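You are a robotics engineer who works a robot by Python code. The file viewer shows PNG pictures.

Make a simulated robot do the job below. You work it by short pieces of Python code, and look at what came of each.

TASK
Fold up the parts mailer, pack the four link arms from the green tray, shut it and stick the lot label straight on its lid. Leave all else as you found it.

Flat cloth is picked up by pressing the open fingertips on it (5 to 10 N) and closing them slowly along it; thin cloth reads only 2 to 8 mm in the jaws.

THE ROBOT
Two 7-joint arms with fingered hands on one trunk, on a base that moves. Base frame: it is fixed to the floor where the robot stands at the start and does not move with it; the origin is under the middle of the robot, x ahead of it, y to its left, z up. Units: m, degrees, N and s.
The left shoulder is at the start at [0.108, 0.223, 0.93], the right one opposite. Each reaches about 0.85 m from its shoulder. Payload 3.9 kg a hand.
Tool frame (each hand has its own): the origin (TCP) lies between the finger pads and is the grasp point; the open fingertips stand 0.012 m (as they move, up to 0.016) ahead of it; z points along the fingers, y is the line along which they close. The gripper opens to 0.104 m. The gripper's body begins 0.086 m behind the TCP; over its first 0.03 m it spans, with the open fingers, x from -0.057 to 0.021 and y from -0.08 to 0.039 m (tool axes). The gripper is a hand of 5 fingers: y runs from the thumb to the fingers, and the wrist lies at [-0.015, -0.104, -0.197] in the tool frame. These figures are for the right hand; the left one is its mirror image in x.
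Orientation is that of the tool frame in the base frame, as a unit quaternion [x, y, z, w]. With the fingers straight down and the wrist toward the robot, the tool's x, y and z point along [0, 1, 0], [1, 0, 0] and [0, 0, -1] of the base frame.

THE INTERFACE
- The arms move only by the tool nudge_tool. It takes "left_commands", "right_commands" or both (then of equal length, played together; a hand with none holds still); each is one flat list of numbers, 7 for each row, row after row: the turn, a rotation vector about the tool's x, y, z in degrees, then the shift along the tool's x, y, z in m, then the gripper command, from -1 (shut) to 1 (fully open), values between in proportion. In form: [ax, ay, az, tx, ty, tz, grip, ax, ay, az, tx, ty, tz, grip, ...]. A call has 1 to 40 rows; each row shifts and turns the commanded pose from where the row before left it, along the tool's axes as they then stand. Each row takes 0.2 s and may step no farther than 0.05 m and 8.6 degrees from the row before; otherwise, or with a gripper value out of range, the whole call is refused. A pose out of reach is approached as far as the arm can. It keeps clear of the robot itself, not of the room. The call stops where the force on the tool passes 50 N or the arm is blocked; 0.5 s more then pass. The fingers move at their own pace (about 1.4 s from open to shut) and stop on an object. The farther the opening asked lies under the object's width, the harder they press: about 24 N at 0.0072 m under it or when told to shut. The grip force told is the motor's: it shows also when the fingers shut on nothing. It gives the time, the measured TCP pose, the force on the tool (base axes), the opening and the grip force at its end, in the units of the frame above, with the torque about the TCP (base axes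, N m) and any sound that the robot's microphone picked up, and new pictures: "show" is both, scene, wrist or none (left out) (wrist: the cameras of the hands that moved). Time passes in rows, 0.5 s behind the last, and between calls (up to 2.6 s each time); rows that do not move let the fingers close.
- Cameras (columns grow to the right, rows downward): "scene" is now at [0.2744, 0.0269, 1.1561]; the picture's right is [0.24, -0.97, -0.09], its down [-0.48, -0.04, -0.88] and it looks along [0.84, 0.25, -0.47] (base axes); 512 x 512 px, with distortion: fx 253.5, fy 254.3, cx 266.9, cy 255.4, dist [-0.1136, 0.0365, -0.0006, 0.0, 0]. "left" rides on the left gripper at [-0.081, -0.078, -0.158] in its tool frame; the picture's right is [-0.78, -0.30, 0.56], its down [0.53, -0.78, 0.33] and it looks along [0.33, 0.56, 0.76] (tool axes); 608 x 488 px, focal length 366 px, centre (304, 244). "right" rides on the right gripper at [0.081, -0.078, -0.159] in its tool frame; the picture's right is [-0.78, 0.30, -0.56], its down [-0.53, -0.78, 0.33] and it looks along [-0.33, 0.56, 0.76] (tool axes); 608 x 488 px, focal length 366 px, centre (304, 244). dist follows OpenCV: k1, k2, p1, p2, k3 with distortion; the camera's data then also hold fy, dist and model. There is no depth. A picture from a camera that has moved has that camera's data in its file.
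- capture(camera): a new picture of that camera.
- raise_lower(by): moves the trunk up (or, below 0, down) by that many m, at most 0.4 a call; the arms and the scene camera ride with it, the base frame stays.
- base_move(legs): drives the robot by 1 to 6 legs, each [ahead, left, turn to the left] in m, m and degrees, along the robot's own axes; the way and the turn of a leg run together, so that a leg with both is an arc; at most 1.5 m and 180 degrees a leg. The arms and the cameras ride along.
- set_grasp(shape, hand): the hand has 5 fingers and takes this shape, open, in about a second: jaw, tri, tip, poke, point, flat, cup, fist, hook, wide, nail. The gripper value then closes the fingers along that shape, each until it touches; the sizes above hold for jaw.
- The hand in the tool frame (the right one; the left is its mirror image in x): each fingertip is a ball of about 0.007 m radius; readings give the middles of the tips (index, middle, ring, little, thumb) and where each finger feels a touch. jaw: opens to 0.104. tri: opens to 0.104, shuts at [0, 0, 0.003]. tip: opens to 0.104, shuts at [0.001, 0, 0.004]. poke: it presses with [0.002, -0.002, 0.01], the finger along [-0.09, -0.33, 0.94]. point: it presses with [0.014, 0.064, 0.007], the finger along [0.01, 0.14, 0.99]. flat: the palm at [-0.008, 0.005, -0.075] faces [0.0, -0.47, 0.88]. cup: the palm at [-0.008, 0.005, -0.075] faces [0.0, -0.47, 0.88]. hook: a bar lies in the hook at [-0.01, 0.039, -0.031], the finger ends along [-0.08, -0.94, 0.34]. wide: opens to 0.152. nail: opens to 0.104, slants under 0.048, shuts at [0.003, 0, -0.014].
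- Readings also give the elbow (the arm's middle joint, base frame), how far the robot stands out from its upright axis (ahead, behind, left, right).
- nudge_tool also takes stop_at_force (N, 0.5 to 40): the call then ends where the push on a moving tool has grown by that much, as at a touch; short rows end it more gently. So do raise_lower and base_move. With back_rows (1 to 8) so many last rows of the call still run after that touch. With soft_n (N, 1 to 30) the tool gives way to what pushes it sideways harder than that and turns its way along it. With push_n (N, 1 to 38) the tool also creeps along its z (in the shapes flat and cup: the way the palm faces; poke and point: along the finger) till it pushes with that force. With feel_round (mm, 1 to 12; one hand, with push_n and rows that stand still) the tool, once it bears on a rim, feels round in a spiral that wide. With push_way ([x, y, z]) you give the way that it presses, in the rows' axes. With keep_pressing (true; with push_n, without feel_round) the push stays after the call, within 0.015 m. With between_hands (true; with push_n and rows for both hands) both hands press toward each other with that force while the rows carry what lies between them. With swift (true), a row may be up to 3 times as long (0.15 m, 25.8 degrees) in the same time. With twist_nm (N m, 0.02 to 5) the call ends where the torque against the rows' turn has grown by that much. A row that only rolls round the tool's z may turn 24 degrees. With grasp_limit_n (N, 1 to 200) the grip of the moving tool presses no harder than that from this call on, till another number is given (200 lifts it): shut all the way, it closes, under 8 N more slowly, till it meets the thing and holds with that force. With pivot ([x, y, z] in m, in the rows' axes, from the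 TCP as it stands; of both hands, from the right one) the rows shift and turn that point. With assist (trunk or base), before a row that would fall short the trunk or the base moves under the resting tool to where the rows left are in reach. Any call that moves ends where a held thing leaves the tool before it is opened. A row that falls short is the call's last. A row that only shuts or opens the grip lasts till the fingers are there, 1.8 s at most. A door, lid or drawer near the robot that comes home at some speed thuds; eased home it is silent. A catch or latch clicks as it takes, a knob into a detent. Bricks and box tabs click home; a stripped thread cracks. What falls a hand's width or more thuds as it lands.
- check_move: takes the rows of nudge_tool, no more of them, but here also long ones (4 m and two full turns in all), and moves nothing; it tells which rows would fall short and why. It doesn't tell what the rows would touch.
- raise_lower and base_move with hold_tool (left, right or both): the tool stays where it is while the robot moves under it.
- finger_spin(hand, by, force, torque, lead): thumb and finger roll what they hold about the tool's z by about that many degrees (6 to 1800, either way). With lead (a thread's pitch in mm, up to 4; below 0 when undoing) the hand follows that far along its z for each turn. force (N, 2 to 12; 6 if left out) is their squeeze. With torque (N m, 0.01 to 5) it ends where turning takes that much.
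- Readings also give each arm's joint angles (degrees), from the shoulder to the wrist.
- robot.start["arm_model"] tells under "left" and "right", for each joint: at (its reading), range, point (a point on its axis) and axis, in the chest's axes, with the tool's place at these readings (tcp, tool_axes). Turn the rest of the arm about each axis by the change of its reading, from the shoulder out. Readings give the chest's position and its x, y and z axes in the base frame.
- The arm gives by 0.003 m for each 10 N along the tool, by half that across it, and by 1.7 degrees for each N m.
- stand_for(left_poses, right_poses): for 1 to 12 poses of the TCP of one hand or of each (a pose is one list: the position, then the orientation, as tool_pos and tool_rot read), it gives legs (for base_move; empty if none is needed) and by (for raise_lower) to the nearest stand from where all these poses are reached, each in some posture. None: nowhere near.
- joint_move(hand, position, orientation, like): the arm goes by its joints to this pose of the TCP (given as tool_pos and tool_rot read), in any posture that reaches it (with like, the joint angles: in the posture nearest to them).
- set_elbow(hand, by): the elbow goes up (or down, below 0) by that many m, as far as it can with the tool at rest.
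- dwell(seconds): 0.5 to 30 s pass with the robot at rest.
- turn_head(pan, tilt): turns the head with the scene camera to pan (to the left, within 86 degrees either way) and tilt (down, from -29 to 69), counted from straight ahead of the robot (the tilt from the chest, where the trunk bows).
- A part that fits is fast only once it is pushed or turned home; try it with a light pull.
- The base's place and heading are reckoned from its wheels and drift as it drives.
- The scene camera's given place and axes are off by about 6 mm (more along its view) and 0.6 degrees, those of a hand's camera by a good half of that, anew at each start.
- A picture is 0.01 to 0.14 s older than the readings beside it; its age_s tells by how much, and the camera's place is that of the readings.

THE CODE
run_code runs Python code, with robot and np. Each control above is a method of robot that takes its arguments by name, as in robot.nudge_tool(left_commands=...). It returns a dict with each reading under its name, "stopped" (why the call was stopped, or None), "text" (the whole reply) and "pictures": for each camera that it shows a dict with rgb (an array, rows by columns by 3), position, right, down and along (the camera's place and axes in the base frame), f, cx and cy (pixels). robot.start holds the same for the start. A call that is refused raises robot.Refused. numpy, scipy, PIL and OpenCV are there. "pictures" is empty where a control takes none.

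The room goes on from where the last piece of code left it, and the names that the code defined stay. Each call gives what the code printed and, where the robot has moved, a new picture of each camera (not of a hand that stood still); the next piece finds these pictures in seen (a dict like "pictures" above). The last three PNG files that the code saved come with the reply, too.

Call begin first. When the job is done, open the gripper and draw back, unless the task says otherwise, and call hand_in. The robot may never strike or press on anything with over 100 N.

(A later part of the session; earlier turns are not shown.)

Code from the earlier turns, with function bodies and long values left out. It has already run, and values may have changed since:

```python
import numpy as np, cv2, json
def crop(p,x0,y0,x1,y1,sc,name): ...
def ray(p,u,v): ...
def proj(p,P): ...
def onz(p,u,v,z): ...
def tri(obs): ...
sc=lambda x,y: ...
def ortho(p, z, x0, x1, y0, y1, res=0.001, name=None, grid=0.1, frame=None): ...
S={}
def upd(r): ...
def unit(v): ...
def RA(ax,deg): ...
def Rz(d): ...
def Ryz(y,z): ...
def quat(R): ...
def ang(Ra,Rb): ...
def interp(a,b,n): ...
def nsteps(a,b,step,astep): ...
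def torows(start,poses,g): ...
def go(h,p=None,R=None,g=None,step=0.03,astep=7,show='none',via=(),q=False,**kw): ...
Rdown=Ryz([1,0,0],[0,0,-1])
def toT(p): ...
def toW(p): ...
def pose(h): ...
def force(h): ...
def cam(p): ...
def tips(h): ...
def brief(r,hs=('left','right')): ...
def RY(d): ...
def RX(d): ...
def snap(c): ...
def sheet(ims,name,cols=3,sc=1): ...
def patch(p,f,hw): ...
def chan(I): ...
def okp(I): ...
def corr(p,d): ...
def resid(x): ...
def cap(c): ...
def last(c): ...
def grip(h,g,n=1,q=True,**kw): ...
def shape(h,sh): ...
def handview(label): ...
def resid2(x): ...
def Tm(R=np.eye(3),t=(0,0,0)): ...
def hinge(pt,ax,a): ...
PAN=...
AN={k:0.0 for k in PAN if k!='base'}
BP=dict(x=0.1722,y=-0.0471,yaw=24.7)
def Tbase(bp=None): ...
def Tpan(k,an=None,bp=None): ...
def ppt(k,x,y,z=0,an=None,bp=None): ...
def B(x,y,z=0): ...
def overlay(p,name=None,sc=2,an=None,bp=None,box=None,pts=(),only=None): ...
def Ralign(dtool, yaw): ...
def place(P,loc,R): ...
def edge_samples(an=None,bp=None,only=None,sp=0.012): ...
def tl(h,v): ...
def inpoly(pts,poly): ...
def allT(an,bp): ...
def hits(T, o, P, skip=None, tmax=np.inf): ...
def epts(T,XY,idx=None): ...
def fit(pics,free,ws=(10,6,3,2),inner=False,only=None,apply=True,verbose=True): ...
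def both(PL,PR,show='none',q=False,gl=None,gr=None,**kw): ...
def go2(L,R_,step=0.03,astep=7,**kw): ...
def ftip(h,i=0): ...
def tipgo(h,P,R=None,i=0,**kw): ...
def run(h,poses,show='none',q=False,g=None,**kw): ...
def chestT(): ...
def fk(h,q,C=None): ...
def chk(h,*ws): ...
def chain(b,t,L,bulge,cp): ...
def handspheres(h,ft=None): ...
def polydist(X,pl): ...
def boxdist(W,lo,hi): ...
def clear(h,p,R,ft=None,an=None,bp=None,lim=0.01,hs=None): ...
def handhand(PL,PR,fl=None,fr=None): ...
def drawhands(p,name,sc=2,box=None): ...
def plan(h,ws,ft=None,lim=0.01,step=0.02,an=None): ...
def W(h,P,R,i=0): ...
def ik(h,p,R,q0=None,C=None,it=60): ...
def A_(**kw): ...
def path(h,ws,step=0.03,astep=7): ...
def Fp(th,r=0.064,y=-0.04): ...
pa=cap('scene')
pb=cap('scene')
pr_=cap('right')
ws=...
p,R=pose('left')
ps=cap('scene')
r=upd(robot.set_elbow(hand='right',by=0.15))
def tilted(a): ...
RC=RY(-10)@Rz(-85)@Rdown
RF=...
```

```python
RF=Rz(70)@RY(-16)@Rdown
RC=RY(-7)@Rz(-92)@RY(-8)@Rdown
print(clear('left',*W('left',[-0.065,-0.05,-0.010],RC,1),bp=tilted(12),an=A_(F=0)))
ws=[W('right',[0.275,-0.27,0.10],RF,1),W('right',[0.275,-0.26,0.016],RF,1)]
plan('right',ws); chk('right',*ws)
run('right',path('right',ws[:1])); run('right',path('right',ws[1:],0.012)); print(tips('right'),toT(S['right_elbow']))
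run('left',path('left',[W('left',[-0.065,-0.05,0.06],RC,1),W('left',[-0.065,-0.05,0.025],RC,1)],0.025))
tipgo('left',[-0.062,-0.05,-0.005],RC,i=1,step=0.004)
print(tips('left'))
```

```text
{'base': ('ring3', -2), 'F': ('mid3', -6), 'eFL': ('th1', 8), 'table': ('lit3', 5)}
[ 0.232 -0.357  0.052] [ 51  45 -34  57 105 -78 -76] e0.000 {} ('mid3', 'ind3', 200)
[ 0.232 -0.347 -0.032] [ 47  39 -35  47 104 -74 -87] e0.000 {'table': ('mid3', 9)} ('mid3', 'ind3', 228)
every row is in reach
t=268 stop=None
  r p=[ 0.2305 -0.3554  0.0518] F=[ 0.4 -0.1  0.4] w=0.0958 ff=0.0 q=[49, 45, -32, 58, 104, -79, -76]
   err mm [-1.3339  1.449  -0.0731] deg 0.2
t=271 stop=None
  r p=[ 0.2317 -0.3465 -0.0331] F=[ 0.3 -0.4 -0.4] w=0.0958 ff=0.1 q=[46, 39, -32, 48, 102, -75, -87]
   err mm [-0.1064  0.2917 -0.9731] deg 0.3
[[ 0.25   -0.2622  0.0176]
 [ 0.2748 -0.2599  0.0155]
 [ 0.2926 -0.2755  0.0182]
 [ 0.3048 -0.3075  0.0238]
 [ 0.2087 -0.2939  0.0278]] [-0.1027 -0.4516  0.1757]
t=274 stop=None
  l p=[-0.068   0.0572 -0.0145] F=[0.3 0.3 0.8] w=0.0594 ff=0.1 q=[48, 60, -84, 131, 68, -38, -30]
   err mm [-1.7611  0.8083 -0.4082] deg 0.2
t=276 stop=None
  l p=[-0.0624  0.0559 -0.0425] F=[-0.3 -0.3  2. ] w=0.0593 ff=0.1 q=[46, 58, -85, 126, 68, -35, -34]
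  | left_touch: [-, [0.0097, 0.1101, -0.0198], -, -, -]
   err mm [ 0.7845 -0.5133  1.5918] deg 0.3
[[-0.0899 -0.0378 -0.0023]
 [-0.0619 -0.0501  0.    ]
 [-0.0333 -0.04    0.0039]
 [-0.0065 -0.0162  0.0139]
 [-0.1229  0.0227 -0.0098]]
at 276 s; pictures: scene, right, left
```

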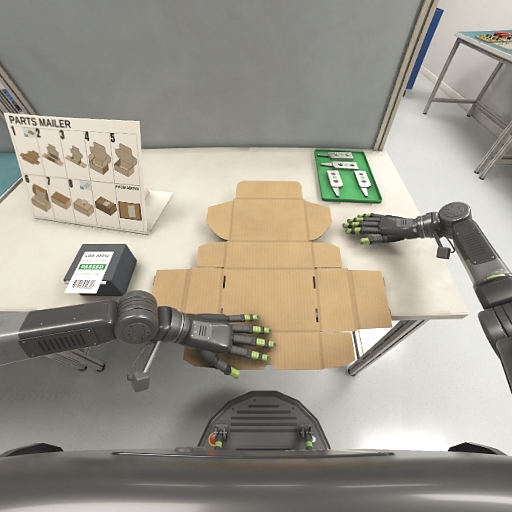

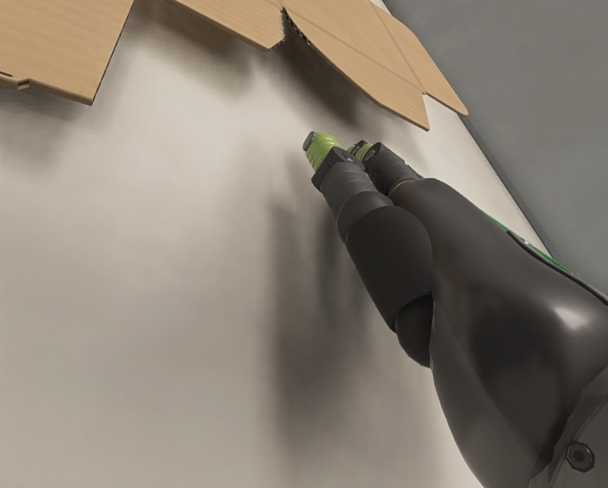

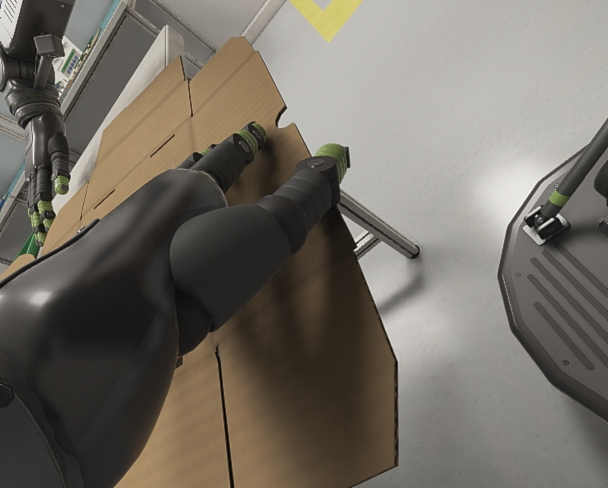

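```python
p,R=pose('left'); go('left',p+[0,0,-0.006],step=0.003)
BP0=dict(BP); BP.update(tilted(11)); AN.update(F=0,B=-3)
ps=cap('scene');pr_=cap('right')
fit([ps,pr_],['x','y','z','yaw','pitch','roll','B','lid','F'],ws=(14,10,6,3,2))
print(ppt('dR',0.222,-0.176),ppt('dR',0.276,-0.176),ppt('eBR',0.141,-0.185))
overlay(pr_,'a.png',2)
for y in(-0.21,-0.19,-0.175): print(y,clear('right',*W('right',[0.28,y,0.012],RF,1)))
```

```text
t=277 stop=None
  l p=[-0.0639  0.0559 -0.0465] F=[ 0.  -0.9  1.3] w=0.0582 ff=0.1 q=[46, 58, -86, 126, 68, -34, -34]
  | left_touch: [-, [0.01, 0.1078, -0.0182], -, -, -]
   err mm [-1.4318  0.0076  2.    ] deg 0.2
fit {'x': 0.0423, 'y': -0.042, 'z': 0.013, 'yaw': 0.3, 'pitch': -13.5, 'roll': -0.0, 'B': -1.0, 'lid': 0.3, 'F': -5.6} n 273 med 0.25
[ 0.2595 -0.2169  0.0659] [ 0.3122 -0.2166  0.0779] [ 0.1806 -0.2263  0.0479]
-0.21 {'table': ('mid3', 5)}
-0.19 {'table': ('mid3', 5)}
-0.175 {'table': ('mid3', 5)}
at 277 s; pictures: scene, left, a.png
```

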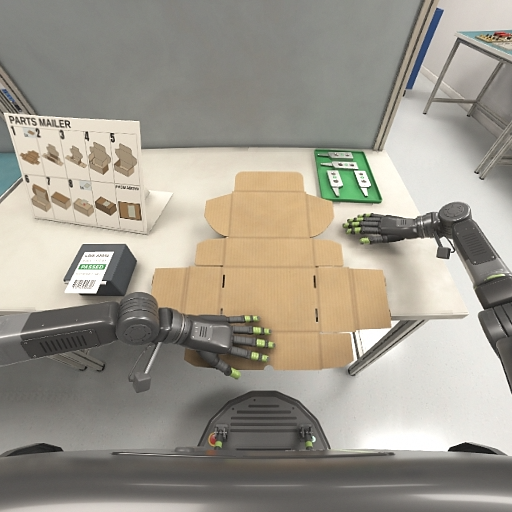

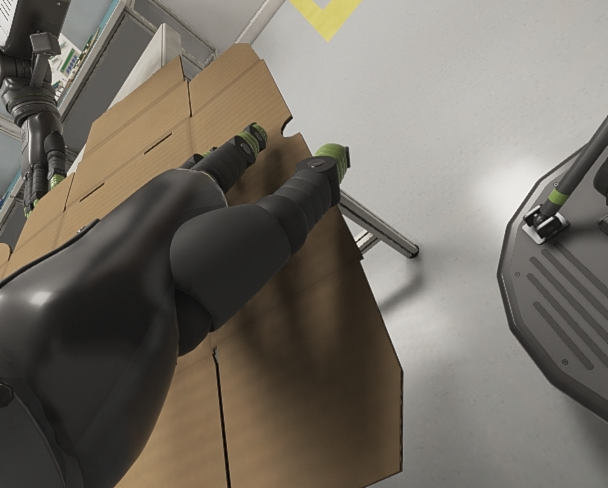

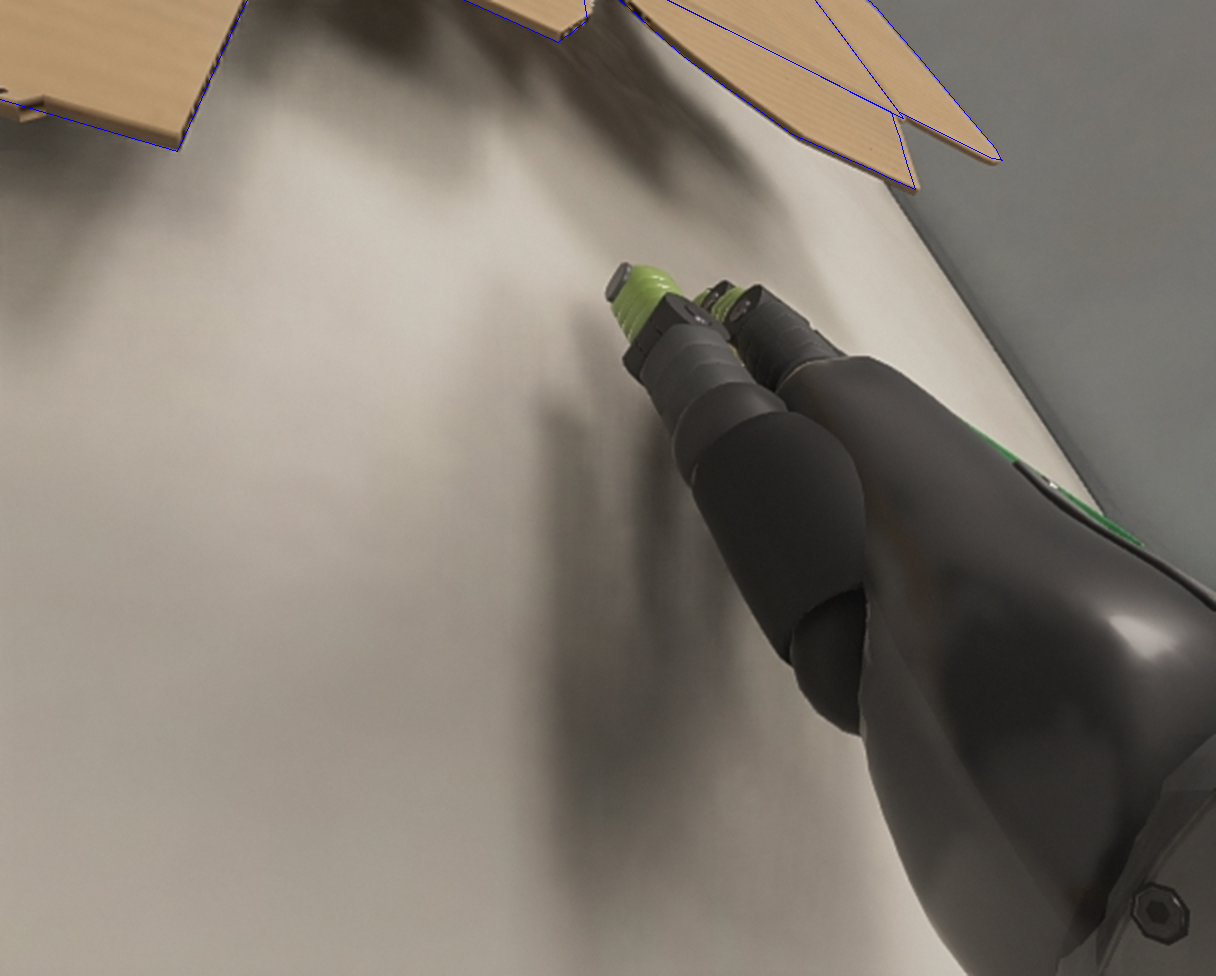

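```python
RF=Rz(72)@RY(-21)@Rdown
ws=[W('right',[0.288,-0.25,0.018],RF,1),W('right',[0.288,-0.165,0.018],RF,1)]
plan('right',ws); run('right',path('right',ws,0.015))
p,R=pose('left'); go('left',p+[0,0,0.05],step=0.005,q=True)
BP.update(BP0); BP.update(pitch=-4,roll=-3,z=0.005); AN.update(F=6,B=3,lid=0)
ps=cap('scene');pr_=cap('right')
fit([ps,pr_],['x','y','z','yaw','pitch','roll','B','lid','F','dR'],ws=(14,10,6,3,2))
ft=np.array(S['left_fingertips']); nl=unit(np.cross(ft[1]-ft[4],ft[2]-ft[4])); nl*=np.sign(nl[2]); print(nl,ft@nl)
for yaw in(-45,-55,-65):
    RH=Ralign(nl,yaw); w=W('left',[0.045+0.03,-0.042-0.06,0.009],RH,1); print(yaw,(w[0]+ft@RH.T-[0.045,-0.042,0]).round(3).tolist(),ik('left',*w)[:2])
    print([clear('left',*w,bp=BP0,an=A_(B=b,lid=15),lim=0.015) for b in(100,122)])
```

```text
[ 0.249 -0.334 -0.038] [ 52  33 -31  32 104 -80 -97] e0.000 {'table': ('th1', 6)} ('lit3', 'th3', 342)
[ 0.249 -0.249 -0.038] [ 45  31 -33  50 102 -70 -84] e0.000 {'table': ('th1', 6)} ('lit3', 'th3', 282)
t=280 stop=None
  r p=[ 0.2501 -0.2502 -0.0434] F=[-0.3  0.3  0.3] w=0.0958 ff=0.1 q=[46, 31, -34, 49, 102, -69, -85]
  | left_touch: [-, [0.0106, 0.1092, -0.0184], -, -, -]
   err mm [ 0.8345 -1.2978 -5.0573] deg 0.6
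fit {'x': 0.0434, 'y': -0.0419, 'z': 0.0083, 'yaw': 0.3, 'pitch': -8.1, 'roll': -0.2, 'B': 0.8, 'lid': -1.0, 'F': 0.4, 'dR': 2.4} n 278 med 0.26
[ 0.0679 -0.2079  0.9758] [-0.0499 -0.0457 -0.0457 -0.0491 -0.0457]
-45 [[0.002, -0.071, 0.013], [0.03, -0.06, 0.009], [0.044, -0.033, 0.009], [0.045, 0.005, 0.012], [-0.065, -0.054, 0.009]] (array([ 25.2592,  35.6041, -66.0648, 124.9725,  15.6124, -54.5064,  33.3582]), np.float64(0.0001266242383030611))
[{'base': ('th2', -5), 'F': ('th2', -5), 'table': ('mid3', 2)}, {'base': ('th2', -5), 'F': ('th2', -5), 'B': ('lit2', 15), 'table': ('mid3', 2)}]
-55 [[0.0, -0.066, 0.013], [0.03, -0.06, 0.009], [0.048, -0.036, 0.009], [0.056, 0.002, 0.012], [-0.063, -0.038, 0.009]] (array([ 33.6816,  40.5964, -69.8693, 121.1156,  31.8768, -44.8586,  21.5132]), np.float64(8.865133613890886e-05))
[{'base': ('th2', -5), 'F': ('th2', -3), 'B': ('lit3', 12), 'table': ('mid3', 2)}, {'base': ('th2', -5), 'F': ('th2', -3), 'B': ('lit2', 5), 'dL': ('wrist', -12), 'table': ('mid3', 2)}]
-65 [[-0.0, -0.06, 0.013], [0.03, -0.06, 0.009], [0.052, -0.039, 0.009], [0.066, -0.004, 0.012], [-0.057, -0.022, 0.009]] (array([ 42.9133,  43.1371, -75.4521, 115.3044,  52.306 , -37.2923,   3.3722]), np.float64(3.4063934239863695e-05))
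[{'base': ('th2', -5), 'F': ('th2', 4), 'B': ('lit3', 2), 'table': ('mid3', 2)}, {'base': ('th2', -5), 'F': ('th2', 4), 'B': ('lit2', -5), 'lid': ('flange', 10), 'dL': ('wrist', -39), 'table': ('mid3', 2)}]
at 283 s; pictures: scene, right, left
```

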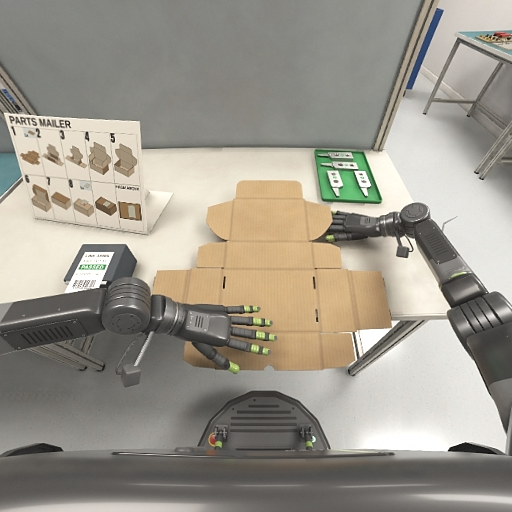

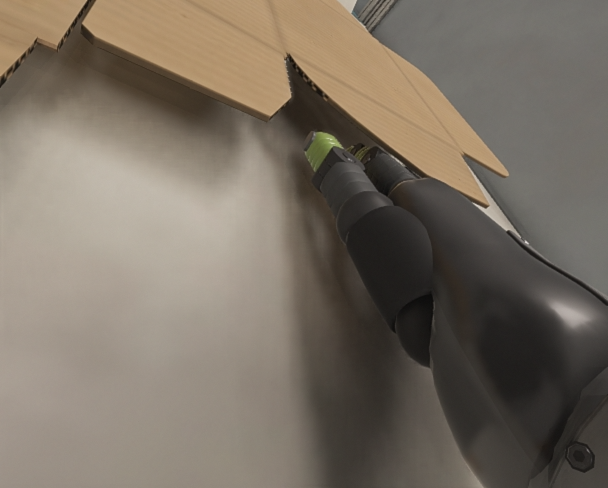

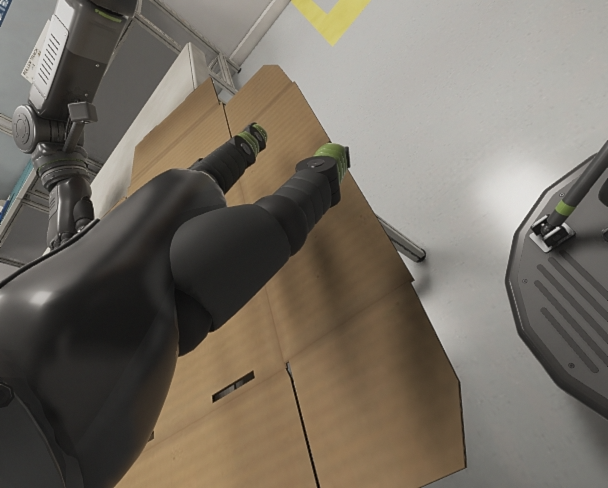

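```python
nl=unit([0.03,-0.08,1]); RH=Ralign(nl,-38)
P=[0.045+0.042,-0.042-0.06]
run('left',path('left',[W('left',[-0.0,-0.07,0.07],pose('left')[1],1),W('left',[P[0],P[1],0.05],RH,1)],0.025),q=True)
tipgo('left',[P[0],P[1],0.012],RH,i=1,step=0.004)
r=grip('left',1,8,q=False,push_n=18,push_way=list(nl),keep_pressing=True)
print(tips('left'))
BP.update(BP0); BP.update(pitch=0,roll=0,z=0); AN.update(F=6,B=10,lid=2,dR=8)
ps=cap('scene');pr_=cap('right')
fit([ps,pr_],['x','y','yaw','B','lid','F','dR'])
Tl0=Tpan('lid'); Th0=Tm(pose('right')[1],pose('right')[0])
def lidpose(b,l):
    T=Tpan('lid',A_(B=b,lid=l))@np.linalg.inv(Tl0)@Th0; return T[:3,3],T[:3,:3]
q=None
for b in range(20,131,10):
    w=lidpose(b,min(15,b/2)); q,e,a,pts=ik('right',*w,q); print(b,w[0],q.round(),round(e,3),pts[3].round(2),pts[5].round(2),clear('right',*w,an=A_(B=b,lid=min(15,b/2))),handhand(pose('left'),w))
chk('right',*[lidpose(b,min(15,b/2)) for b in range(20,131,10)])
```

```text
t=289 stop=None
  l p=[-0.0037 -0.0419 -0.0187] F=[ 0.6 -0.5  2. ] w=0.0586 ff=0.1 q=[36, 31, -75, 127, 14, -72, 48]
  | left_touch: [-, [0.009, 0.1109, -0.0195], [0.0377, 0.1008, -0.0219], -, -]
  | right_touch: [[0.0115, 0.069, -0.0614], -, -, -, -]
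   err mm [0.4972 1.4604 1.7219] deg 0.6
t=291 stop=None
  l p=[-0.0029 -0.0441 -0.0317] F=[ 0.7  1.8 16.3] w=0.0599 ff=0.1 q=[34, 32, -75, 126, 10, -67, 48]
  | left_mean force: [-1.02, 1.32, 9.58]
  | left_still pressing with: 18
  | left_touch: [-, [0.0104, 0.1101, -0.0212], [0.0369, 0.0999, -0.0231], -, [-0.0586, 0.0413, -0.0273]]
  | right_mean force: [0.48, -0.45, -1.24]
  | right_touch: [-, [-0.0084, 0.0677, -0.0653], -, -, -]
[[ 0.0603 -0.1162  0.0105]
 [ 0.0888 -0.1011  0.0071]
 [ 0.0977 -0.0733  0.0071]
 [ 0.0936 -0.0356  0.0143]
 [-0.0057 -0.108   0.0115]]
fit {'x': 0.0424, 'y': -0.0402, 'yaw': 0.5, 'B': 8.6, 'lid': 2.8, 'F': 4.8, 'dR': 15.2} n 299 med 0.29
20 [ 0.2604 -0.2503 -0.0077] [ 38.  35. -28.  63. 104. -60. -95.] 0.0 [-0.12 -0.43  0.14] [ 0.18 -0.41  0.12] {'dR': ('ind1', -5)} ('mid3', 'th3', 152)
30 [ 0.2622 -0.2503  0.0228] [  31.   36.  -22.   73.  107.  -54. -106.] 0.0 [-0.15 -0.44  0.12] [ 0.15 -0.41  0.12] {'dR': ('ind1', -5)} ('mid3', 'th3', 150)
40 [ 0.2566 -0.2503  0.047 ] [  26.   36.  -17.   79.  110.  -50. -114.] 0.0 [-0.17 -0.44  0.11] [ 0.13 -0.41  0.13] {'dR': ('ind1', -5)} ('mid3', 'th3', 147)
50 [ 0.2469 -0.2504  0.0698] [  20.   36.  -12.   84.  113.  -49. -124.] 0.0 [-0.19 -0.44  0.1 ] [ 0.11 -0.42  0.13] {'dR': ('ind1', -5)} ('mid3', 'th3', 144)
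60 [ 0.2334 -0.2505  0.0906] [  15.   34.   -7.   89.  116.  -49. -135.] 0.0 [-0.22 -0.43  0.09] [ 0.09 -0.42  0.12] {'dR': ('ind1', -5), 'table': ('cam', 10)} ('mid3', 'th3', 141)
70 [ 0.2165 -0.2507  0.1088] [  11.   30.   -1.   92.  119.  -51. -147.] 0.0 [-0.24 -0.42  0.07] [ 0.07 -0.42  0.11] {'dR': ('ind1', -5), 'table': ('cam', -1)} ('mid3', 'th3', 137)
80 [ 0.1967 -0.2508  0.1237] [   7.   27.    4.   94.  123.  -55. -159.] 0.0 [-0.25 -0.4   0.06] [ 0.05 -0.42  0.1 ] {'dR': ('ind1', -5), 'iR': ('cam', 9), 'table': ('cam', -12)} ('ind2', 'th3', 132)
90 [ 0.1745 -0.251   0.135 ] [   4.   23.    8.   95.  126.  -60. -170.] 0.0 [-0.27 -0.38  0.05] [ 0.03 -0.42  0.09] {'dR': ('ind1', -5), 'iR': ('cam', 6), 'table': ('cam', -23)} ('ind2', 'th3', 124)
100 [ 0.1508 -0.2512  0.1422] [   7.    4.   27.   95.  112.  -82. -172.] 0.0 [-0.25 -0.28  0.03] [ 0.02 -0.42  0.07] {'dR': ('ind1', -5), 'iR': ('cam', 7), 'table': ('cam', -35)} ('ind2', 'th3', 116)
110 [ 0.1262 -0.2514  0.1453] [  35.  -23.   74.   95.   82. -115. -172.] 0.047 [-0.13 -0.14  0.1 ] [ 0.   -0.41  0.05] {'dR': ('ind1', -5), 'table': ('cam', -46)} ('ind2', 'th3', 108)
120 [ 0.1014 -0.2516  0.144 ] [  19.  -16.   55.   99.  103. -115. -172.] 0.029 [-0.19 -0.18  0.05] [-0.01 -0.42  0.06] {'dR': ('ind1', -5), 'table': ('cam', -37)} ('ind2', 'th3', 101)
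130 [ 0.0772 -0.2518  0.1384] [  16.  -15.   54.  102.  111. -115. -172.] 0.053 [-0.21 -0.19  0.04] [-0.03 -0.43  0.07] {'dR': ('ind1', -5), 'table': ('wrist', -50)} ('ind1', 'ind3', 94)
right hand would fall short: row 10, 11, 12 (row 10: joint 7 at its end (1 is at the shoulder); short by 0.011 m and 5.0 degrees; another posture of the arm reaches the last pose; with assist the robot looks for a place from which the rows are in reach)
at 291 s; pictures: scene, right, left
```

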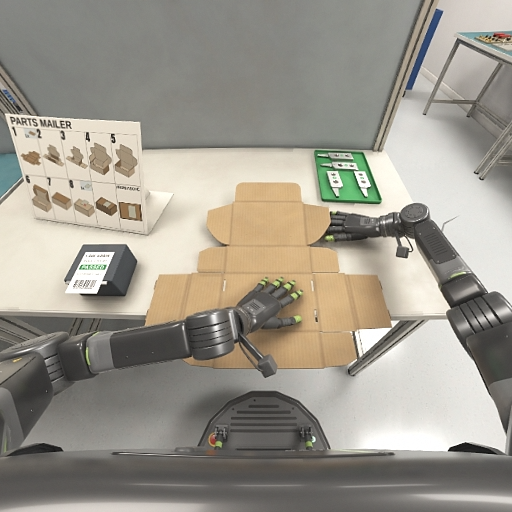

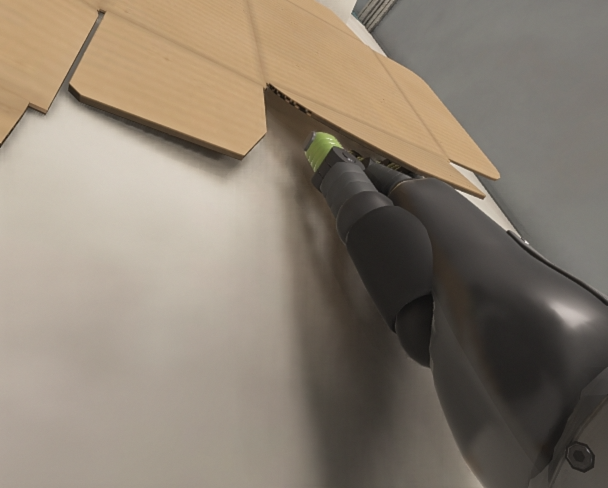

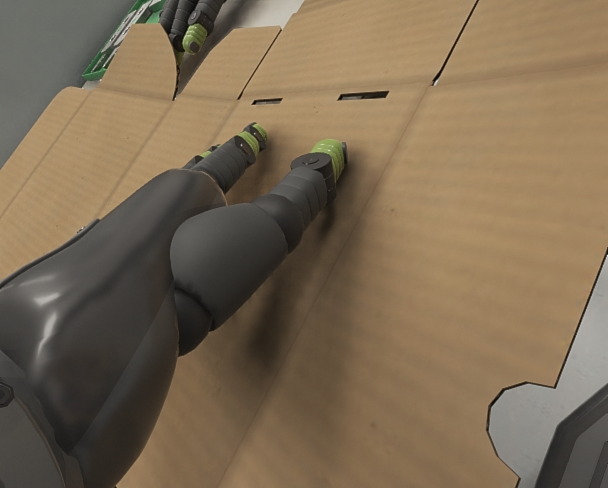

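```python
def touchpose(h,k,x,y,R,an,i=0,side=-1,pen=0.0,bp=None,hs=None):
    # put fingertip i over point (x,y) of panel k on its outer (-1) or inner (+1) side, just touching the panel
    T=Tpan(k,an,bp); n=T[:3,2]*side; C,r,Nm=hs or handspheres(h); Ti=np.linalg.inv(T)
    base=place(ppt(k,x,y,0,an,bp),ftip(h,i),R)
    for d in np.arange(0.09,0.0,-0.001):
        p=base+n*d; X=(p+C@R.T)@Ti[:3,:3].T+Ti[:3,3]
        if (polydist(X,PAN[k][3])-r).min()<=0: break
    return p-n*pen,R
hs=handspheres('right'); q=None; ARC=[]
for b in range(15,126,5):
    l=min(12,b/3); an=A_(B=b,lid=l,dR=25); t=np.clip((b-15)/60,0,1)
    R=RY(-min(40,0.55*(b+l-11)))@Rz(72+16*t)@RY(-21-6*min(1,t*3)+10*np.clip((b-60)/60,0,1))@Rdown
    w=touchpose('right','lid',0.228,-0.115+0.04*min(1,t*2),R,an,hs=hs); ARC.append((b,w))
    q,e,a,pts=ik('right',*w,q)
    if b%10==5: print(b,w[0],q.round(),round(e,3),pts[3].round(2),pts[5].round(2),clear('right',*w,an=an,lim=0.006),handhand(pose('left'),w),clear('left',*pose('left'),an=an,lim=0.01).keys())
chk('right',*[w for b,w in ARC]); print(pose('right')[0])
```

```text
15 [ 0.256  -0.2326 -0.0088] [ 44.  32. -33.  58. 102. -66. -82.] 0.0 [-0.1  -0.42  0.16] [ 0.21 -0.4   0.13] {'lid': ('mid3', 0), 'dR': ('ind1', -11)} ('mid3', 'th3', 152) dict_keys(['base', 'F', 'table'])
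25 [ 0.2632 -0.2171  0.0055] [ 43.  31. -31.  59. 104. -65. -90.] 0.0 [-0.1  -0.41  0.15] [ 0.2  -0.39  0.13] {'lid': ('ind3', -1), 'dR': ('ind1', -6)} ('mid3', 'th3', 147) dict_keys(['base', 'F', 'table'])
35 [ 0.2667 -0.2011  0.0255] [ 42.  30. -28.  62. 106. -64. -98.] 0.0 [-0.1  -0.41  0.14] [ 0.2  -0.38  0.14] {'lid': ('ind2', 0), 'dR': ('ind1', -1)} ('mid3', 'th3', 142) dict_keys(['base', 'F', 'table'])
45 [ 0.2632 -0.1881  0.0479] [ 41.  31. -28.  68. 106. -63. -99.] 0.0 [-0.11 -0.41  0.14] [ 0.19 -0.37  0.16] {'lid': ('ind2', -1), 'dR': ('th3', -2)} ('mid3', 'th2', 138) dict_keys(['base', 'F', 'table'])
55 [ 0.2512 -0.1883  0.0718] [  39.   34.  -27.   75.  106.  -63. -100.] 0.0 [-0.12 -0.43  0.14] [ 0.18 -0.37  0.18] {'lid': ('ind2', 0), 'dR': ('th3', -4)} ('mid3', 'th2', 138) dict_keys(['base', 'F', 'table'])
65 [ 0.2338 -0.1892  0.0938] [  37.   37.  -26.   83.  105.  -61. -101.] 0.0 [-0.13 -0.44  0.14] [ 0.16 -0.37  0.2 ] {'lid': ('ind2', -1), 'dR': ('th3', -6)} ('mid3', 'th3', 136) dict_keys(['base', 'F', 'table'])
75 [ 0.2121 -0.1908  0.1112] [ 34.  41. -25.  92. 103. -60. -99.] 0.0 [-0.15 -0.46  0.15] [ 0.13 -0.37  0.22] {'lid': ('ind2', 0), 'dR': ('th3', -7)} ('ind2', 'th3', 136) dict_keys(['base', 'F', 'table'])
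85 [ 0.1824 -0.1927  0.1188] [ 30.  45. -24. 101. 101. -57. -93.] 0.0 [-0.17 -0.48  0.15] [ 0.1  -0.37  0.23] {'lid': ('ind2', 0), 'dR': ('th3', -8)} ('ind2', 'th3', 127) dict_keys(['base', 'F', 'table'])
95 [ 0.1511 -0.1945  0.1208] [ 25.  50. -22. 109.  99. -54. -88.] 0.0 [-0.19 -0.5   0.16] [ 0.06 -0.36  0.24] {'lid': ('ind2', 0), 'dR': ('th3', -9)} ('ind1', 'th3', 116) dict_keys(['base', 'F', 'table'])
105 [ 0.1196 -0.1963  0.1167] [ 19.  54. -21. 116.  97. -50. -85.] 0.0 [-0.22 -0.52  0.17] [ 0.03 -0.36  0.24] {'lid': ('ind2', -1), 'dR': ('th2', -10)} ('ind1', 'ind3', 105) dict_keys(['base', 'F', 'table'])
115 [ 0.0898 -0.198   0.107 ] [ 12.  58. -19. 122.  95. -45. -82.] 0.0 [-0.25 -0.53  0.18] [-0.   -0.36  0.23] {'lid': ('ind2', -1), 'dR': ('th2', -10)} ('ind1', 'ind3', 87) dict_keys(['base', 'F', 'table'])
125 [ 0.0651 -0.1989  0.0926] [  5.  61. -17. 126.  93. -41. -82.] 0.0 [-0.27 -0.54  0.19] [-0.03 -0.36  0.22] {'lid': ('ind3', 0), 'dR': ('th2', -10)} ('ind1', 'ind3', 72) dict_keys(['base', 'F', 'B', 'lid', 'tuck', 'dL', 'table'])
every row is in reach
[ 0.2488 -0.2504 -0.0416]
at 291 s; pictures: scene
```

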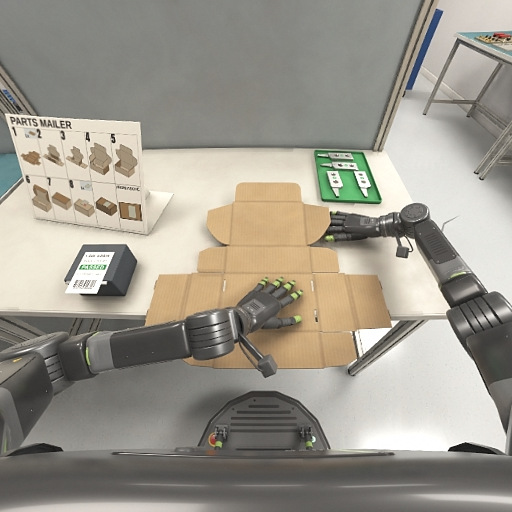

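```python
r=run('right',path('right',[w for b,w in ARC if b<=70],0.012,5))
r=grip('right',1,3,q=False)
AN.update(B=70,lid=12,dR=30)
ps=cap('scene');pl_=cap('left');pr_=cap('right')
fit([ps,pl_],['x','y','yaw','B','lid','dR','tuck'],ws=(14,10,6,3,2))
overlay(ps,'a.png',3,box=(130,130,430,400))
```

```text
t=296 stop=None
  r p=[ 0.2253 -0.19    0.1012] F=[ 2.  -6.1 -8.4] w=0.0960 ff=0.0 q=[35, 39, -25, 88, 104, -60, -102]
  | left_still pressing with: 18
  | left_touch: [-, [0.0094, 0.112, -0.0235], [0.0377, 0.1027, -0.0256], -, [-0.0581, 0.04, -0.0247]]
  | right_touch: [[0.0168, 0.0998, -0.0277], -, -, -, [0.051, 0.0602, -0.0468]]
   err mm [ 0.8693  0.0084 -2.3782] deg 1.1
t=298 stop=None
  r p=[ 0.2243 -0.1916  0.0994] F=[ 2.1 -6.5 -9.6] w=0.0960 ff=0.0 q=[34, 39, -25, 89, 104, -60, -102]
  | left_mean force: [-1.38, 5.84, 17.9]
  | left_still pressing with: 18
  | left_touch: [-, [0.0101, 0.1092, -0.0204], [0.0387, 0.0997, -0.0229], -, -]
  | right_mean force: [3.07, -5.7, -8.89]
  | right_touch: [[0.016, 0.1, -0.0293], -, -, -, [0.0516, 0.0612, -0.0484]]
fit {'x': 0.0324, 'y': -0.0339, 'yaw': 10.9, 'B': 69.8, 'lid': -0.4, 'dR': 30.9, 'tuck': -7.0} n 219 med 0.76
at 298 s; pictures: scene, right, left, a.png
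```

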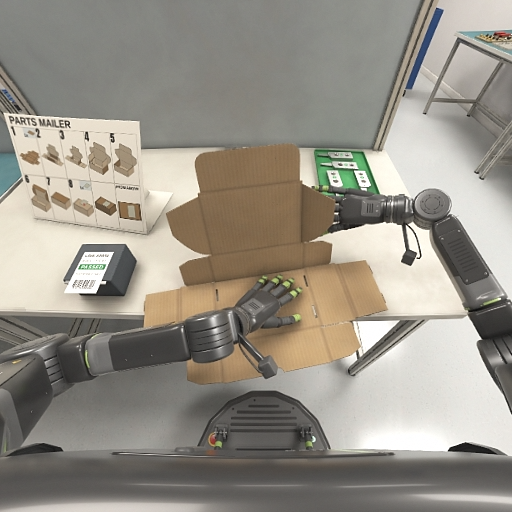

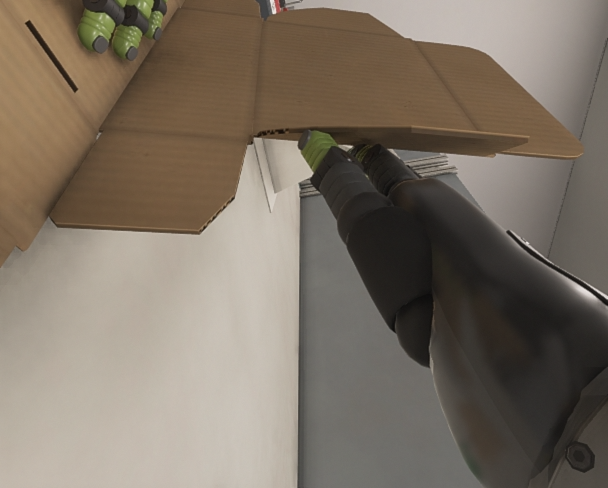

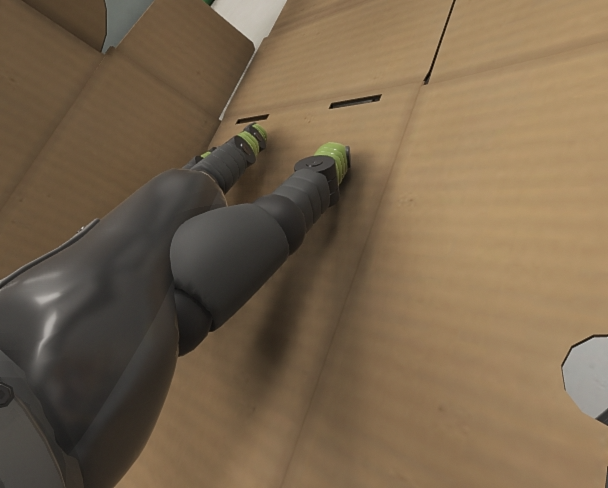

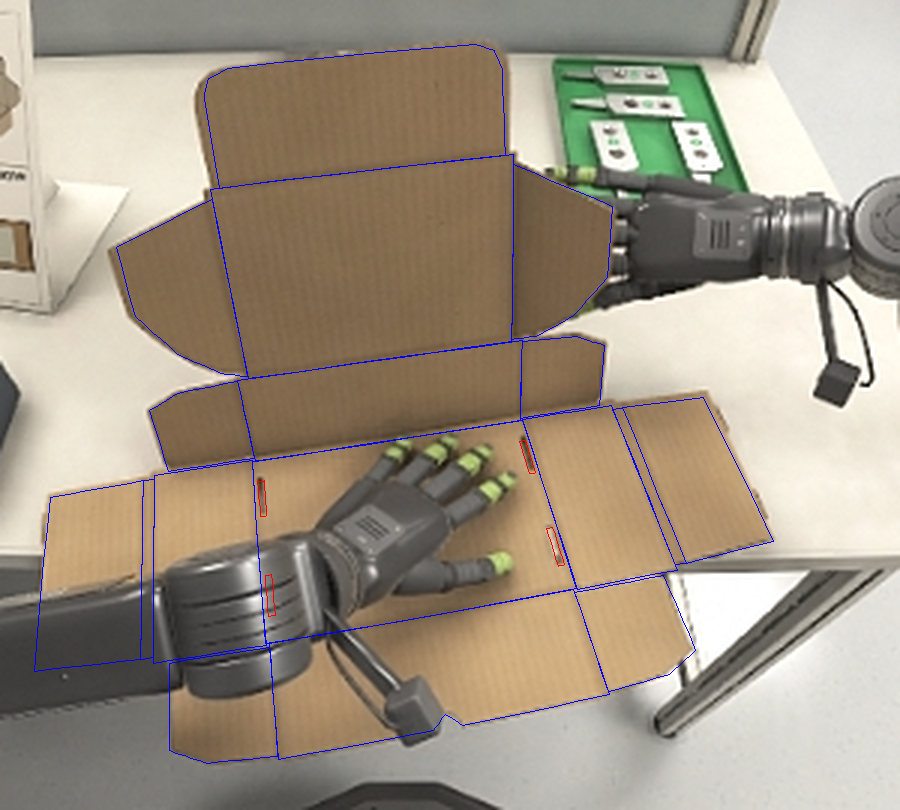

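```python
p,R=pose('right'); go('right',p+[0.012,-0.015,-0.018],step=0.006)
p,R=pose('right'); go('right',p+[0.035,-0.02,-0.045],step=0.008)
p,R=pose('right'); print(clear('right',p+[0.0,-0.09,0],R))
go('right',p+[0.0,-0.09,0.0],step=0.012)
AN.update(B=42,lid=0,dR=5,tuck=0)
ps=cap('scene');pl_=cap('left');pr_=cap('right')
fit([ps,pl_,pr_],['x','y','yaw','B','lid','dR','tuck','F'],ws=(14,10,6,3,2))
overlay(ps,'a.png',3,box=(130,130,430,400))
```

```text
t=299 stop=None
  r p=[ 0.2354 -0.2045  0.0884] F=[ 1.6 -1.2 -0.7] w=0.0001 ff=0.0 q=[35, 38, -24, 83, 105, -62, -106]
  | left_still pressing with: 18
  | left_touch: [-, [0.0092, 0.1075, -0.0185], -, -, [-0.0588, 0.0412, -0.0271]]
  | right_touch: [[0.0178, 0.101, -0.0331], -, -, -, -]
   err mm [-0.9076  2.1175  7.    ] deg 1.0
t=302 stop=None
  r p=[ 0.2716 -0.2225  0.0414] F=[ 0.6  0.2 -0.4] w=0.0001 ff=0.1 q=[39, 32, -24, 66, 107, -66, -118]
  | left_still pressing with: 18
  | left_touch: [-, [0.0093, 0.1094, -0.0191], -, -, [-0.0576, 0.0411, -0.0272]]
   err mm [ 1.1811  2.011  -2.    ] deg 0.3
{}
t=304 stop=None
  r p=[ 0.2695 -0.3135  0.0414] F=[-0.4 -0.6 -0.9] w=0.0001 ff=0.2 q=[42, 37, -21, 53, 112, -77, -127]
  | left_still pressing with: 18
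  | left_touch: [-, [0.0086, 0.1098, -0.0216], [0.0372, 0.1005, -0.0234], -, [-0.058, 0.0424, -0.0276]]
   err mm [-2.0841 -0.9747  0.    ] deg 0.1
fit {'x': 0.0305, 'y': -0.0341, 'yaw': 11.0, 'B': 38.8, 'lid': -0.8, 'dR': 15.8, 'tuck': 1.9, 'F': 3.8} n 365 med 0.25
at 304 s; pictures: scene, right, a.png
```

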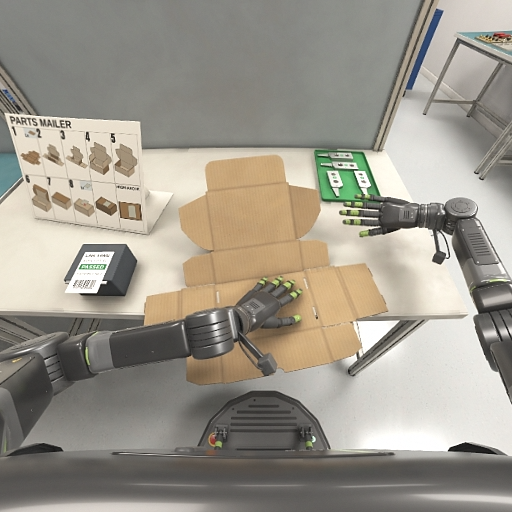

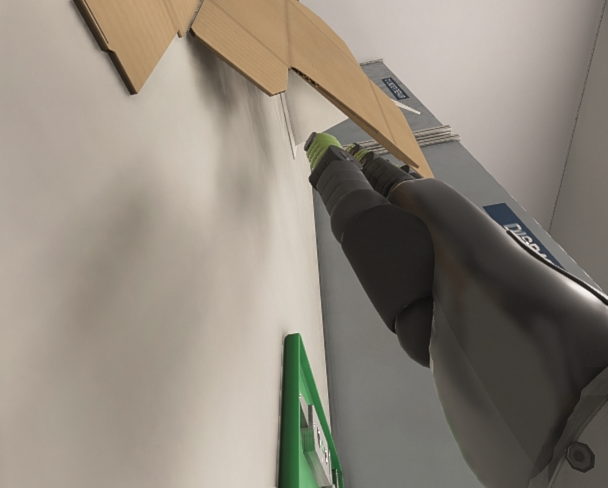

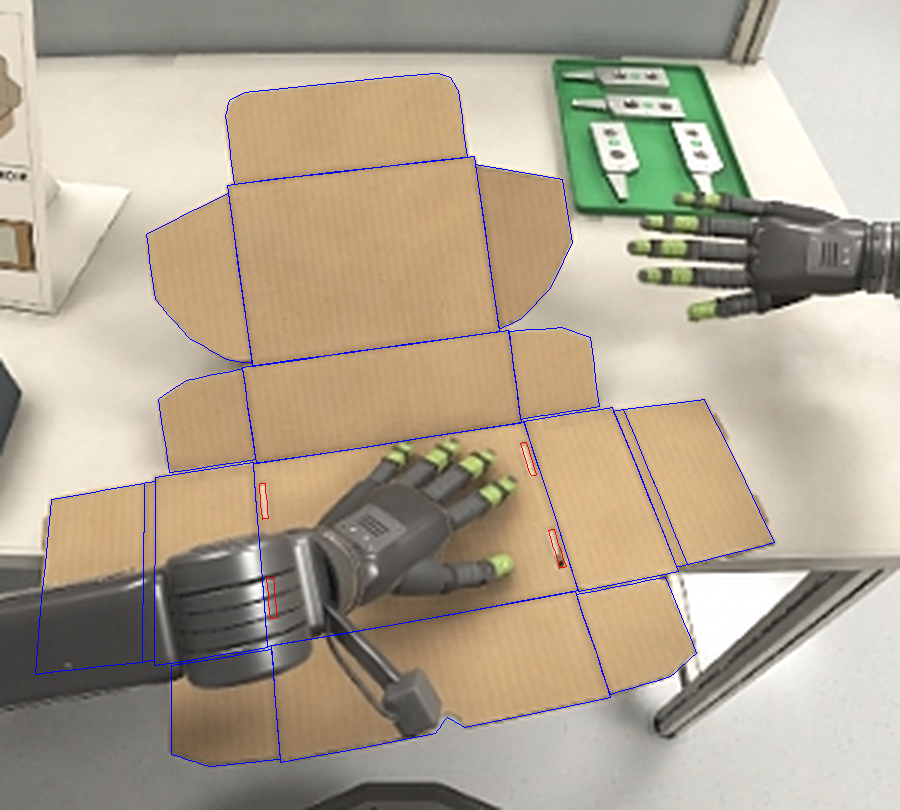

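```python
def touchany(h,ks,k,x,y,R,an,i=0,side=-1,pen=0.0,bp=None,hs=None):
    Ts=allT(an,bp or BP); n=Ts[k][:3,2]*side; C,r,Nm=hs or handspheres(h)
    base=place(ppt(k,x,y,0,an,bp),ftip(h,i),R)
    for d in np.arange(0.09,-0.01,-0.001):
        p=base+n*d; Wc=p+C@R.T; m=1
        for kk in ks:
            Ti=np.linalg.inv(Ts[kk]); m=min(m,(polydist(Wc@Ti[:3,:3].T+Ti[:3,3],PAN[kk][3])-r).min())
        if m<=0: break
    return p-n*pen,R
hs=handspheres('right'); q=None; ARC=[]
RB=Rz(BP['yaw'])
for b in range(40,126,5):
    t=np.clip((b-40)/50,0,1); l=6*(1-t); an=A_(B=b,lid=l)
    R=RB@RY(-(28-28*t))@Rz(88+8*t)@RY(-26+14*t)@Rdown
    w=touchany('right',['lid','B'],'B',0.185-0.045*t,-0.085,R,an,i=4,hs=hs); ARC.append((b,w))
    q,e,a,pts=ik('right',*w,q)
    if b%10==0 or b==125: print(b,w[0],q.round(),round(e,3),pts[3].round(2),pts[5].round(2),clear('right',*w,an=an,lim=0.008),handhand(pose('left'),w),{k:v for k,v in clear('left',*pose('left'),an=an,lim=0.01).items() if k not in('base','F','table')})
n0=-Tpan('B')[:3,2]
w0=(ARC[0][1][0]+n0*0.012,ARC[0][1][1]); w00=(w0[0]+RB@[0,-0.14,0],w0[1])
plan('right',[w00,w0]); chk('right',w00,w0,*[w for b,w in ARC])
```

```text
40 [ 0.2839 -0.1046  0.0203] [  56.   15.  -35.   39.  104.  -76. -119.] 0.0 [-0.03 -0.33  0.18] [ 0.27 -0.29  0.14] {'lid': ('ind1', 0), 'dR': ('ind1', 1)} ('ring3', 'th3', 113) {}
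50 [ 0.2574 -0.1119  0.0293] [  53.   20.  -38.   51.  102.  -77. -106.] 0.0 [-0.05 -0.35  0.17] [ 0.25 -0.29  0.16] {'lid': ('ind1', -1), 'dR': ('ind1', 1)} ('ring3', 'th3', 101) {}
60 [ 0.2368 -0.1179  0.028 ] [ 53.  22. -40.  56. 100. -78. -98.] 0.0 [-0.05 -0.36  0.17] [ 0.24 -0.29  0.18] {'B': ('th2', 3), 'lid': ('th3', 0), 'eBR': ('th2', 5), 'dR': ('th2', 3)} ('ring3', 'th3', 90) {}
70 [ 0.2166 -0.1238  0.0241] [ 53.  23. -43.  59.  99. -81. -92.] 0.0 [-0.05 -0.37  0.17] [ 0.24 -0.28  0.18] {'B': ('th3', -1), 'lid': ('th3', -1), 'eBR': ('th2', 2), 'dR': ('th2', 3)} ('ring3', 'th3', 80) {'B': ('lit3', 10)}
80 [ 0.1991 -0.129   0.0173] [ 54.  24. -45.  59.  98. -84. -88.] 0.0 [-0.05 -0.37  0.18] [ 0.24 -0.27  0.18] {'B': ('th3', 0), 'lid': ('th3', 3), 'eBR': ('th2', 2)} ('ring3', 'th3', 70) {'B': ('lit3', 9)}
90 [ 0.1832 -0.1337  0.0086] [ 55.  23. -47.  59.  97. -88. -84.] 0.0 [-0.05 -0.37  0.18] [ 0.24 -0.27  0.18] {'B': ('th2', -1), 'eBR': ('th2', 2)} ('lit3', 'ind3', 53) {'B': ('lit3', 7)}
100 [ 0.1732 -0.1356  0.0094] [ 54.  25. -47.  62.  98. -87. -83.] 0.0 [-0.05 -0.38  0.17] [ 0.23 -0.27  0.18] {'B': ('th2', -1), 'eBR': ('th2', 2)} ('lit2', 'ind3', 46) {'B': ('lit3', 6)}
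110 [ 0.1633 -0.1376  0.0086] [ 52.  26. -47.  66.  98. -87. -81.] 0.0 [-0.06 -0.39  0.17] [ 0.22 -0.27  0.18] {'B': ('th2', 0), 'eBR': ('th2', 2)} ('lit2', 'ind3', 39) {'B': ('lit3', 3)}
120 [ 0.1536 -0.1394  0.0062] [ 50.  28. -46.  69.  98. -86. -80.] 0.0 [-0.07 -0.39  0.17] [ 0.21 -0.27  0.18] {'B': ('th2', 0), 'eBR': ('th2', 2)} ('lit2', 'ind3', 32) {'B': ('lit2', 0)}
125 [ 0.1485 -0.1404  0.0041] [ 50.  29. -46.  70.  98. -86. -80.] 0.0 [-0.07 -0.4   0.16] [ 0.2  -0.27  0.18] {'B': ('th2', -1), 'eBR': ('th2', 2)} ('ring2', 'ind3', 28) {'B': ('lit2', -3), 'dL': ('wrist', 7)}
[ 0.318 -0.241  0.011] [  63   21  -31   19  104  -90 -133] e0.034 {} ('mid3', 'ind3', 186)
[ 0.291 -0.103  0.011] [  69    5  -33    2  103  -83 -138] e0.026 {'lid': ('ind1', 1), 'dR': ('ind1', 2)} ('ring3', 'th3', 116)
right hand would fall short: row 1, 2 (row 1: the arm is stretched; short by 0.034 m and 6.0 degrees; another posture of the arm reaches the last pose; with assist the robot looks for a place from which the rows are in reach)
at 304 s; pictures: scene
```

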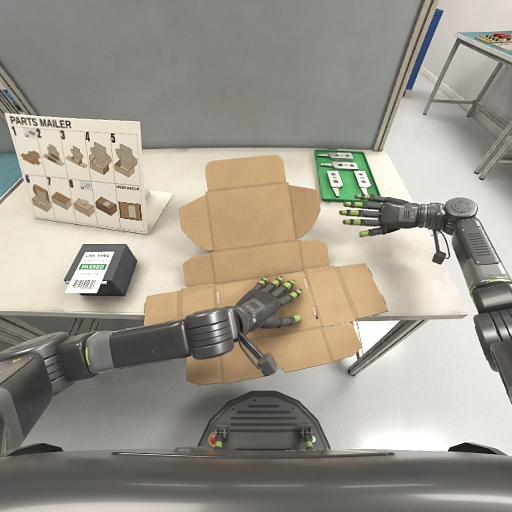

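```python
p,R=pose('left'); go('left',p+[0,0,0.02],step=0.01,q=True)
RH=Ralign(nl,-34); P=B(0.032,-0.05)
tipgo('left',[P[0],P[1],0.02],RH,i=1,q=True); tipgo('left',[P[0],P[1],0.009],RH,i=1,step=0.004,q=True)
r=grip('left',1,8,q=False,push_n=20,push_way=list(nl),keep_pressing=True)
ps=cap('scene');pl_=cap('left'); fit([ps,pl_],['x','y','yaw','B','lid'])
RB=Rz(BP['yaw']); q=None; ARC=[]
for b in range(45,126,5):
    t=np.clip((b-40)/50,0,1); l=6*(1-t); an=A_(B=b,lid=l)
    R=RB@RY(-(24-24*t))@Rz(80+16*t)@RY(-26+14*t)@Rdown
    w=touchany('right',['lid','B'],'B',0.172-0.032*t,-0.085,R,an,i=4,hs=hs); ARC.append((b,w))
    q,e,a,pts=ik('right',*w,q)
    if b%10==5: print(b,w[0],q.round(),round(e,3),clear('right',*w,an=an,lim=0.008),handhand(pose('left'),w),{k:v for k,v in clear('left',*pose('left'),an=an,lim=0.01).items() if k not in('base','F','table')})
R0=RB@RY(-18)@Rz(74)@RY(-24)@Rdown
w00=W('right',B(0.225,-0.20,0.04),R0,1); w0=W('right',B(0.235,-0.06,0.04),R0,1)
plan('right',[w00,w0,ARC[0][1]]); chk('right',w00,w0,*[w for b,w in ARC])
```

```text
t=309 stop=None
  l p=[-0.0202 -0.0299 -0.0317] F=[-0.9  2.1 18.9] w=0.0592 ff=0.0 q=[30, 34, -75, 129, 5, -69, 52]
  | left_mean force: [-2.01, 2.14, 11.62]
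  | left_still pressing with: 20
  | left_touch: [-, [0.0093, 0.1103, -0.0206], [0.039, 0.0999, -0.0231], -, [-0.0583, 0.0412, -0.0269]]
  | right_mean force: [0.17, -0.07, 0.14]
fit {'x': 0.0298, 'y': -0.0336, 'yaw': 10.6, 'B': 40.2, 'lid': -4.0} n 249 med 0.27
45 [ 0.2548 -0.1169  0.0123] [  47.   22.  -35.   56.  103.  -70. -104.] 0.0 {'B': ('th3', 7), 'lid': ('ind1', 0), 'eBR': ('th1', 7), 'dR': ('ind1', 0)} ('ring3', 'th3', 114) {}
55 [ 0.2359 -0.1216  0.0174] [ 48.  24. -38.  60. 101. -73. -96.] 0.0 {'B': ('th3', 1), 'lid': ('th3', -1), 'eBR': ('th1', 2), 'dR': ('th2', 3)} ('mid3', 'th3', 104) {}
65 [ 0.2195 -0.1256  0.0177] [ 50.  25. -41.  61. 100. -77. -91.] 0.0 {'B': ('th3', 0), 'lid': ('th3', 0), 'eBR': ('th1', 1), 'dR': ('th2', 5)} ('mid3', 'th3', 94) {}
75 [ 0.2033 -0.1295  0.0158] [ 52.  25. -43.  62.  99. -81. -87.] 0.0 {'B': ('th3', 0), 'lid': ('th3', 3), 'eBR': ('th2', 1)} ('mid3', 'th3', 84) {}
85 [ 0.1885 -0.1328  0.0116] [ 54.  24. -46.  60.  98. -85. -85.] 0.0 {'B': ('th2', 0), 'lid': ('th3', 8), 'eBR': ('th2', 1)} ('ring3', 'ind3', 71) {}
95 [ 0.1773 -0.135   0.0093] [ 54.  24. -47.  61.  98. -87. -83.] 0.0 {'B': ('th2', 0), 'eBR': ('th2', 2)} ('ring3', 'ind3', 59) {}
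105 [ 0.1673 -0.1369  0.0093] [ 53.  26. -47.  65.  98. -87. -82.] 0.0 {'B': ('th2', 0), 'eBR': ('th2', 2)} ('ring3', 'ind3', 52) {}
115 [ 0.1565 -0.1389  0.0074] [ 51.  28. -47.  68.  98. -86. -80.] 0.0 {'B': ('th2', -1), 'eBR': ('th2', 2)} ('ring3', 'ind3', 43) {}
125 [ 0.1471 -0.1407  0.0041] [ 49.  29. -46.  71.  98. -85. -80.] 0.0 {'B': ('th2', -1), 'eBR': ('th2', 2)} ('ring3', 'ind3', 35) {'B': ('lit2', 8)}
[ 0.288 -0.273 -0.025] [  65   19  -31    2  106  -86 -132] e0.010 {'table': ('th1', 4)} ('mid3', 'ind3', 211)
[ 0.273 -0.134 -0.025] [  47   19  -32   46  103  -67 -106] e0.001 {'table': ('th1', 4)} ('mid3', 'th3', 131)
[ 0.255 -0.117  0.012] [  47   21  -34   56  103  -71 -104] e0.000 {'lid': ('ind2', -9), 'dR': ('palm', -13), 'eBR': ('th1', 2), 'B': ('th2', 1)} ('ring3', 'th3', 114)
right hand would fall short: row 1 (row 1: the arm is stretched; short by 0.008 m and 2.0 degrees; another posture of the arm reaches the last pose; with assist the robot looks for a place from which the rows are in reach)
at 309 s; pictures: scene, left
```

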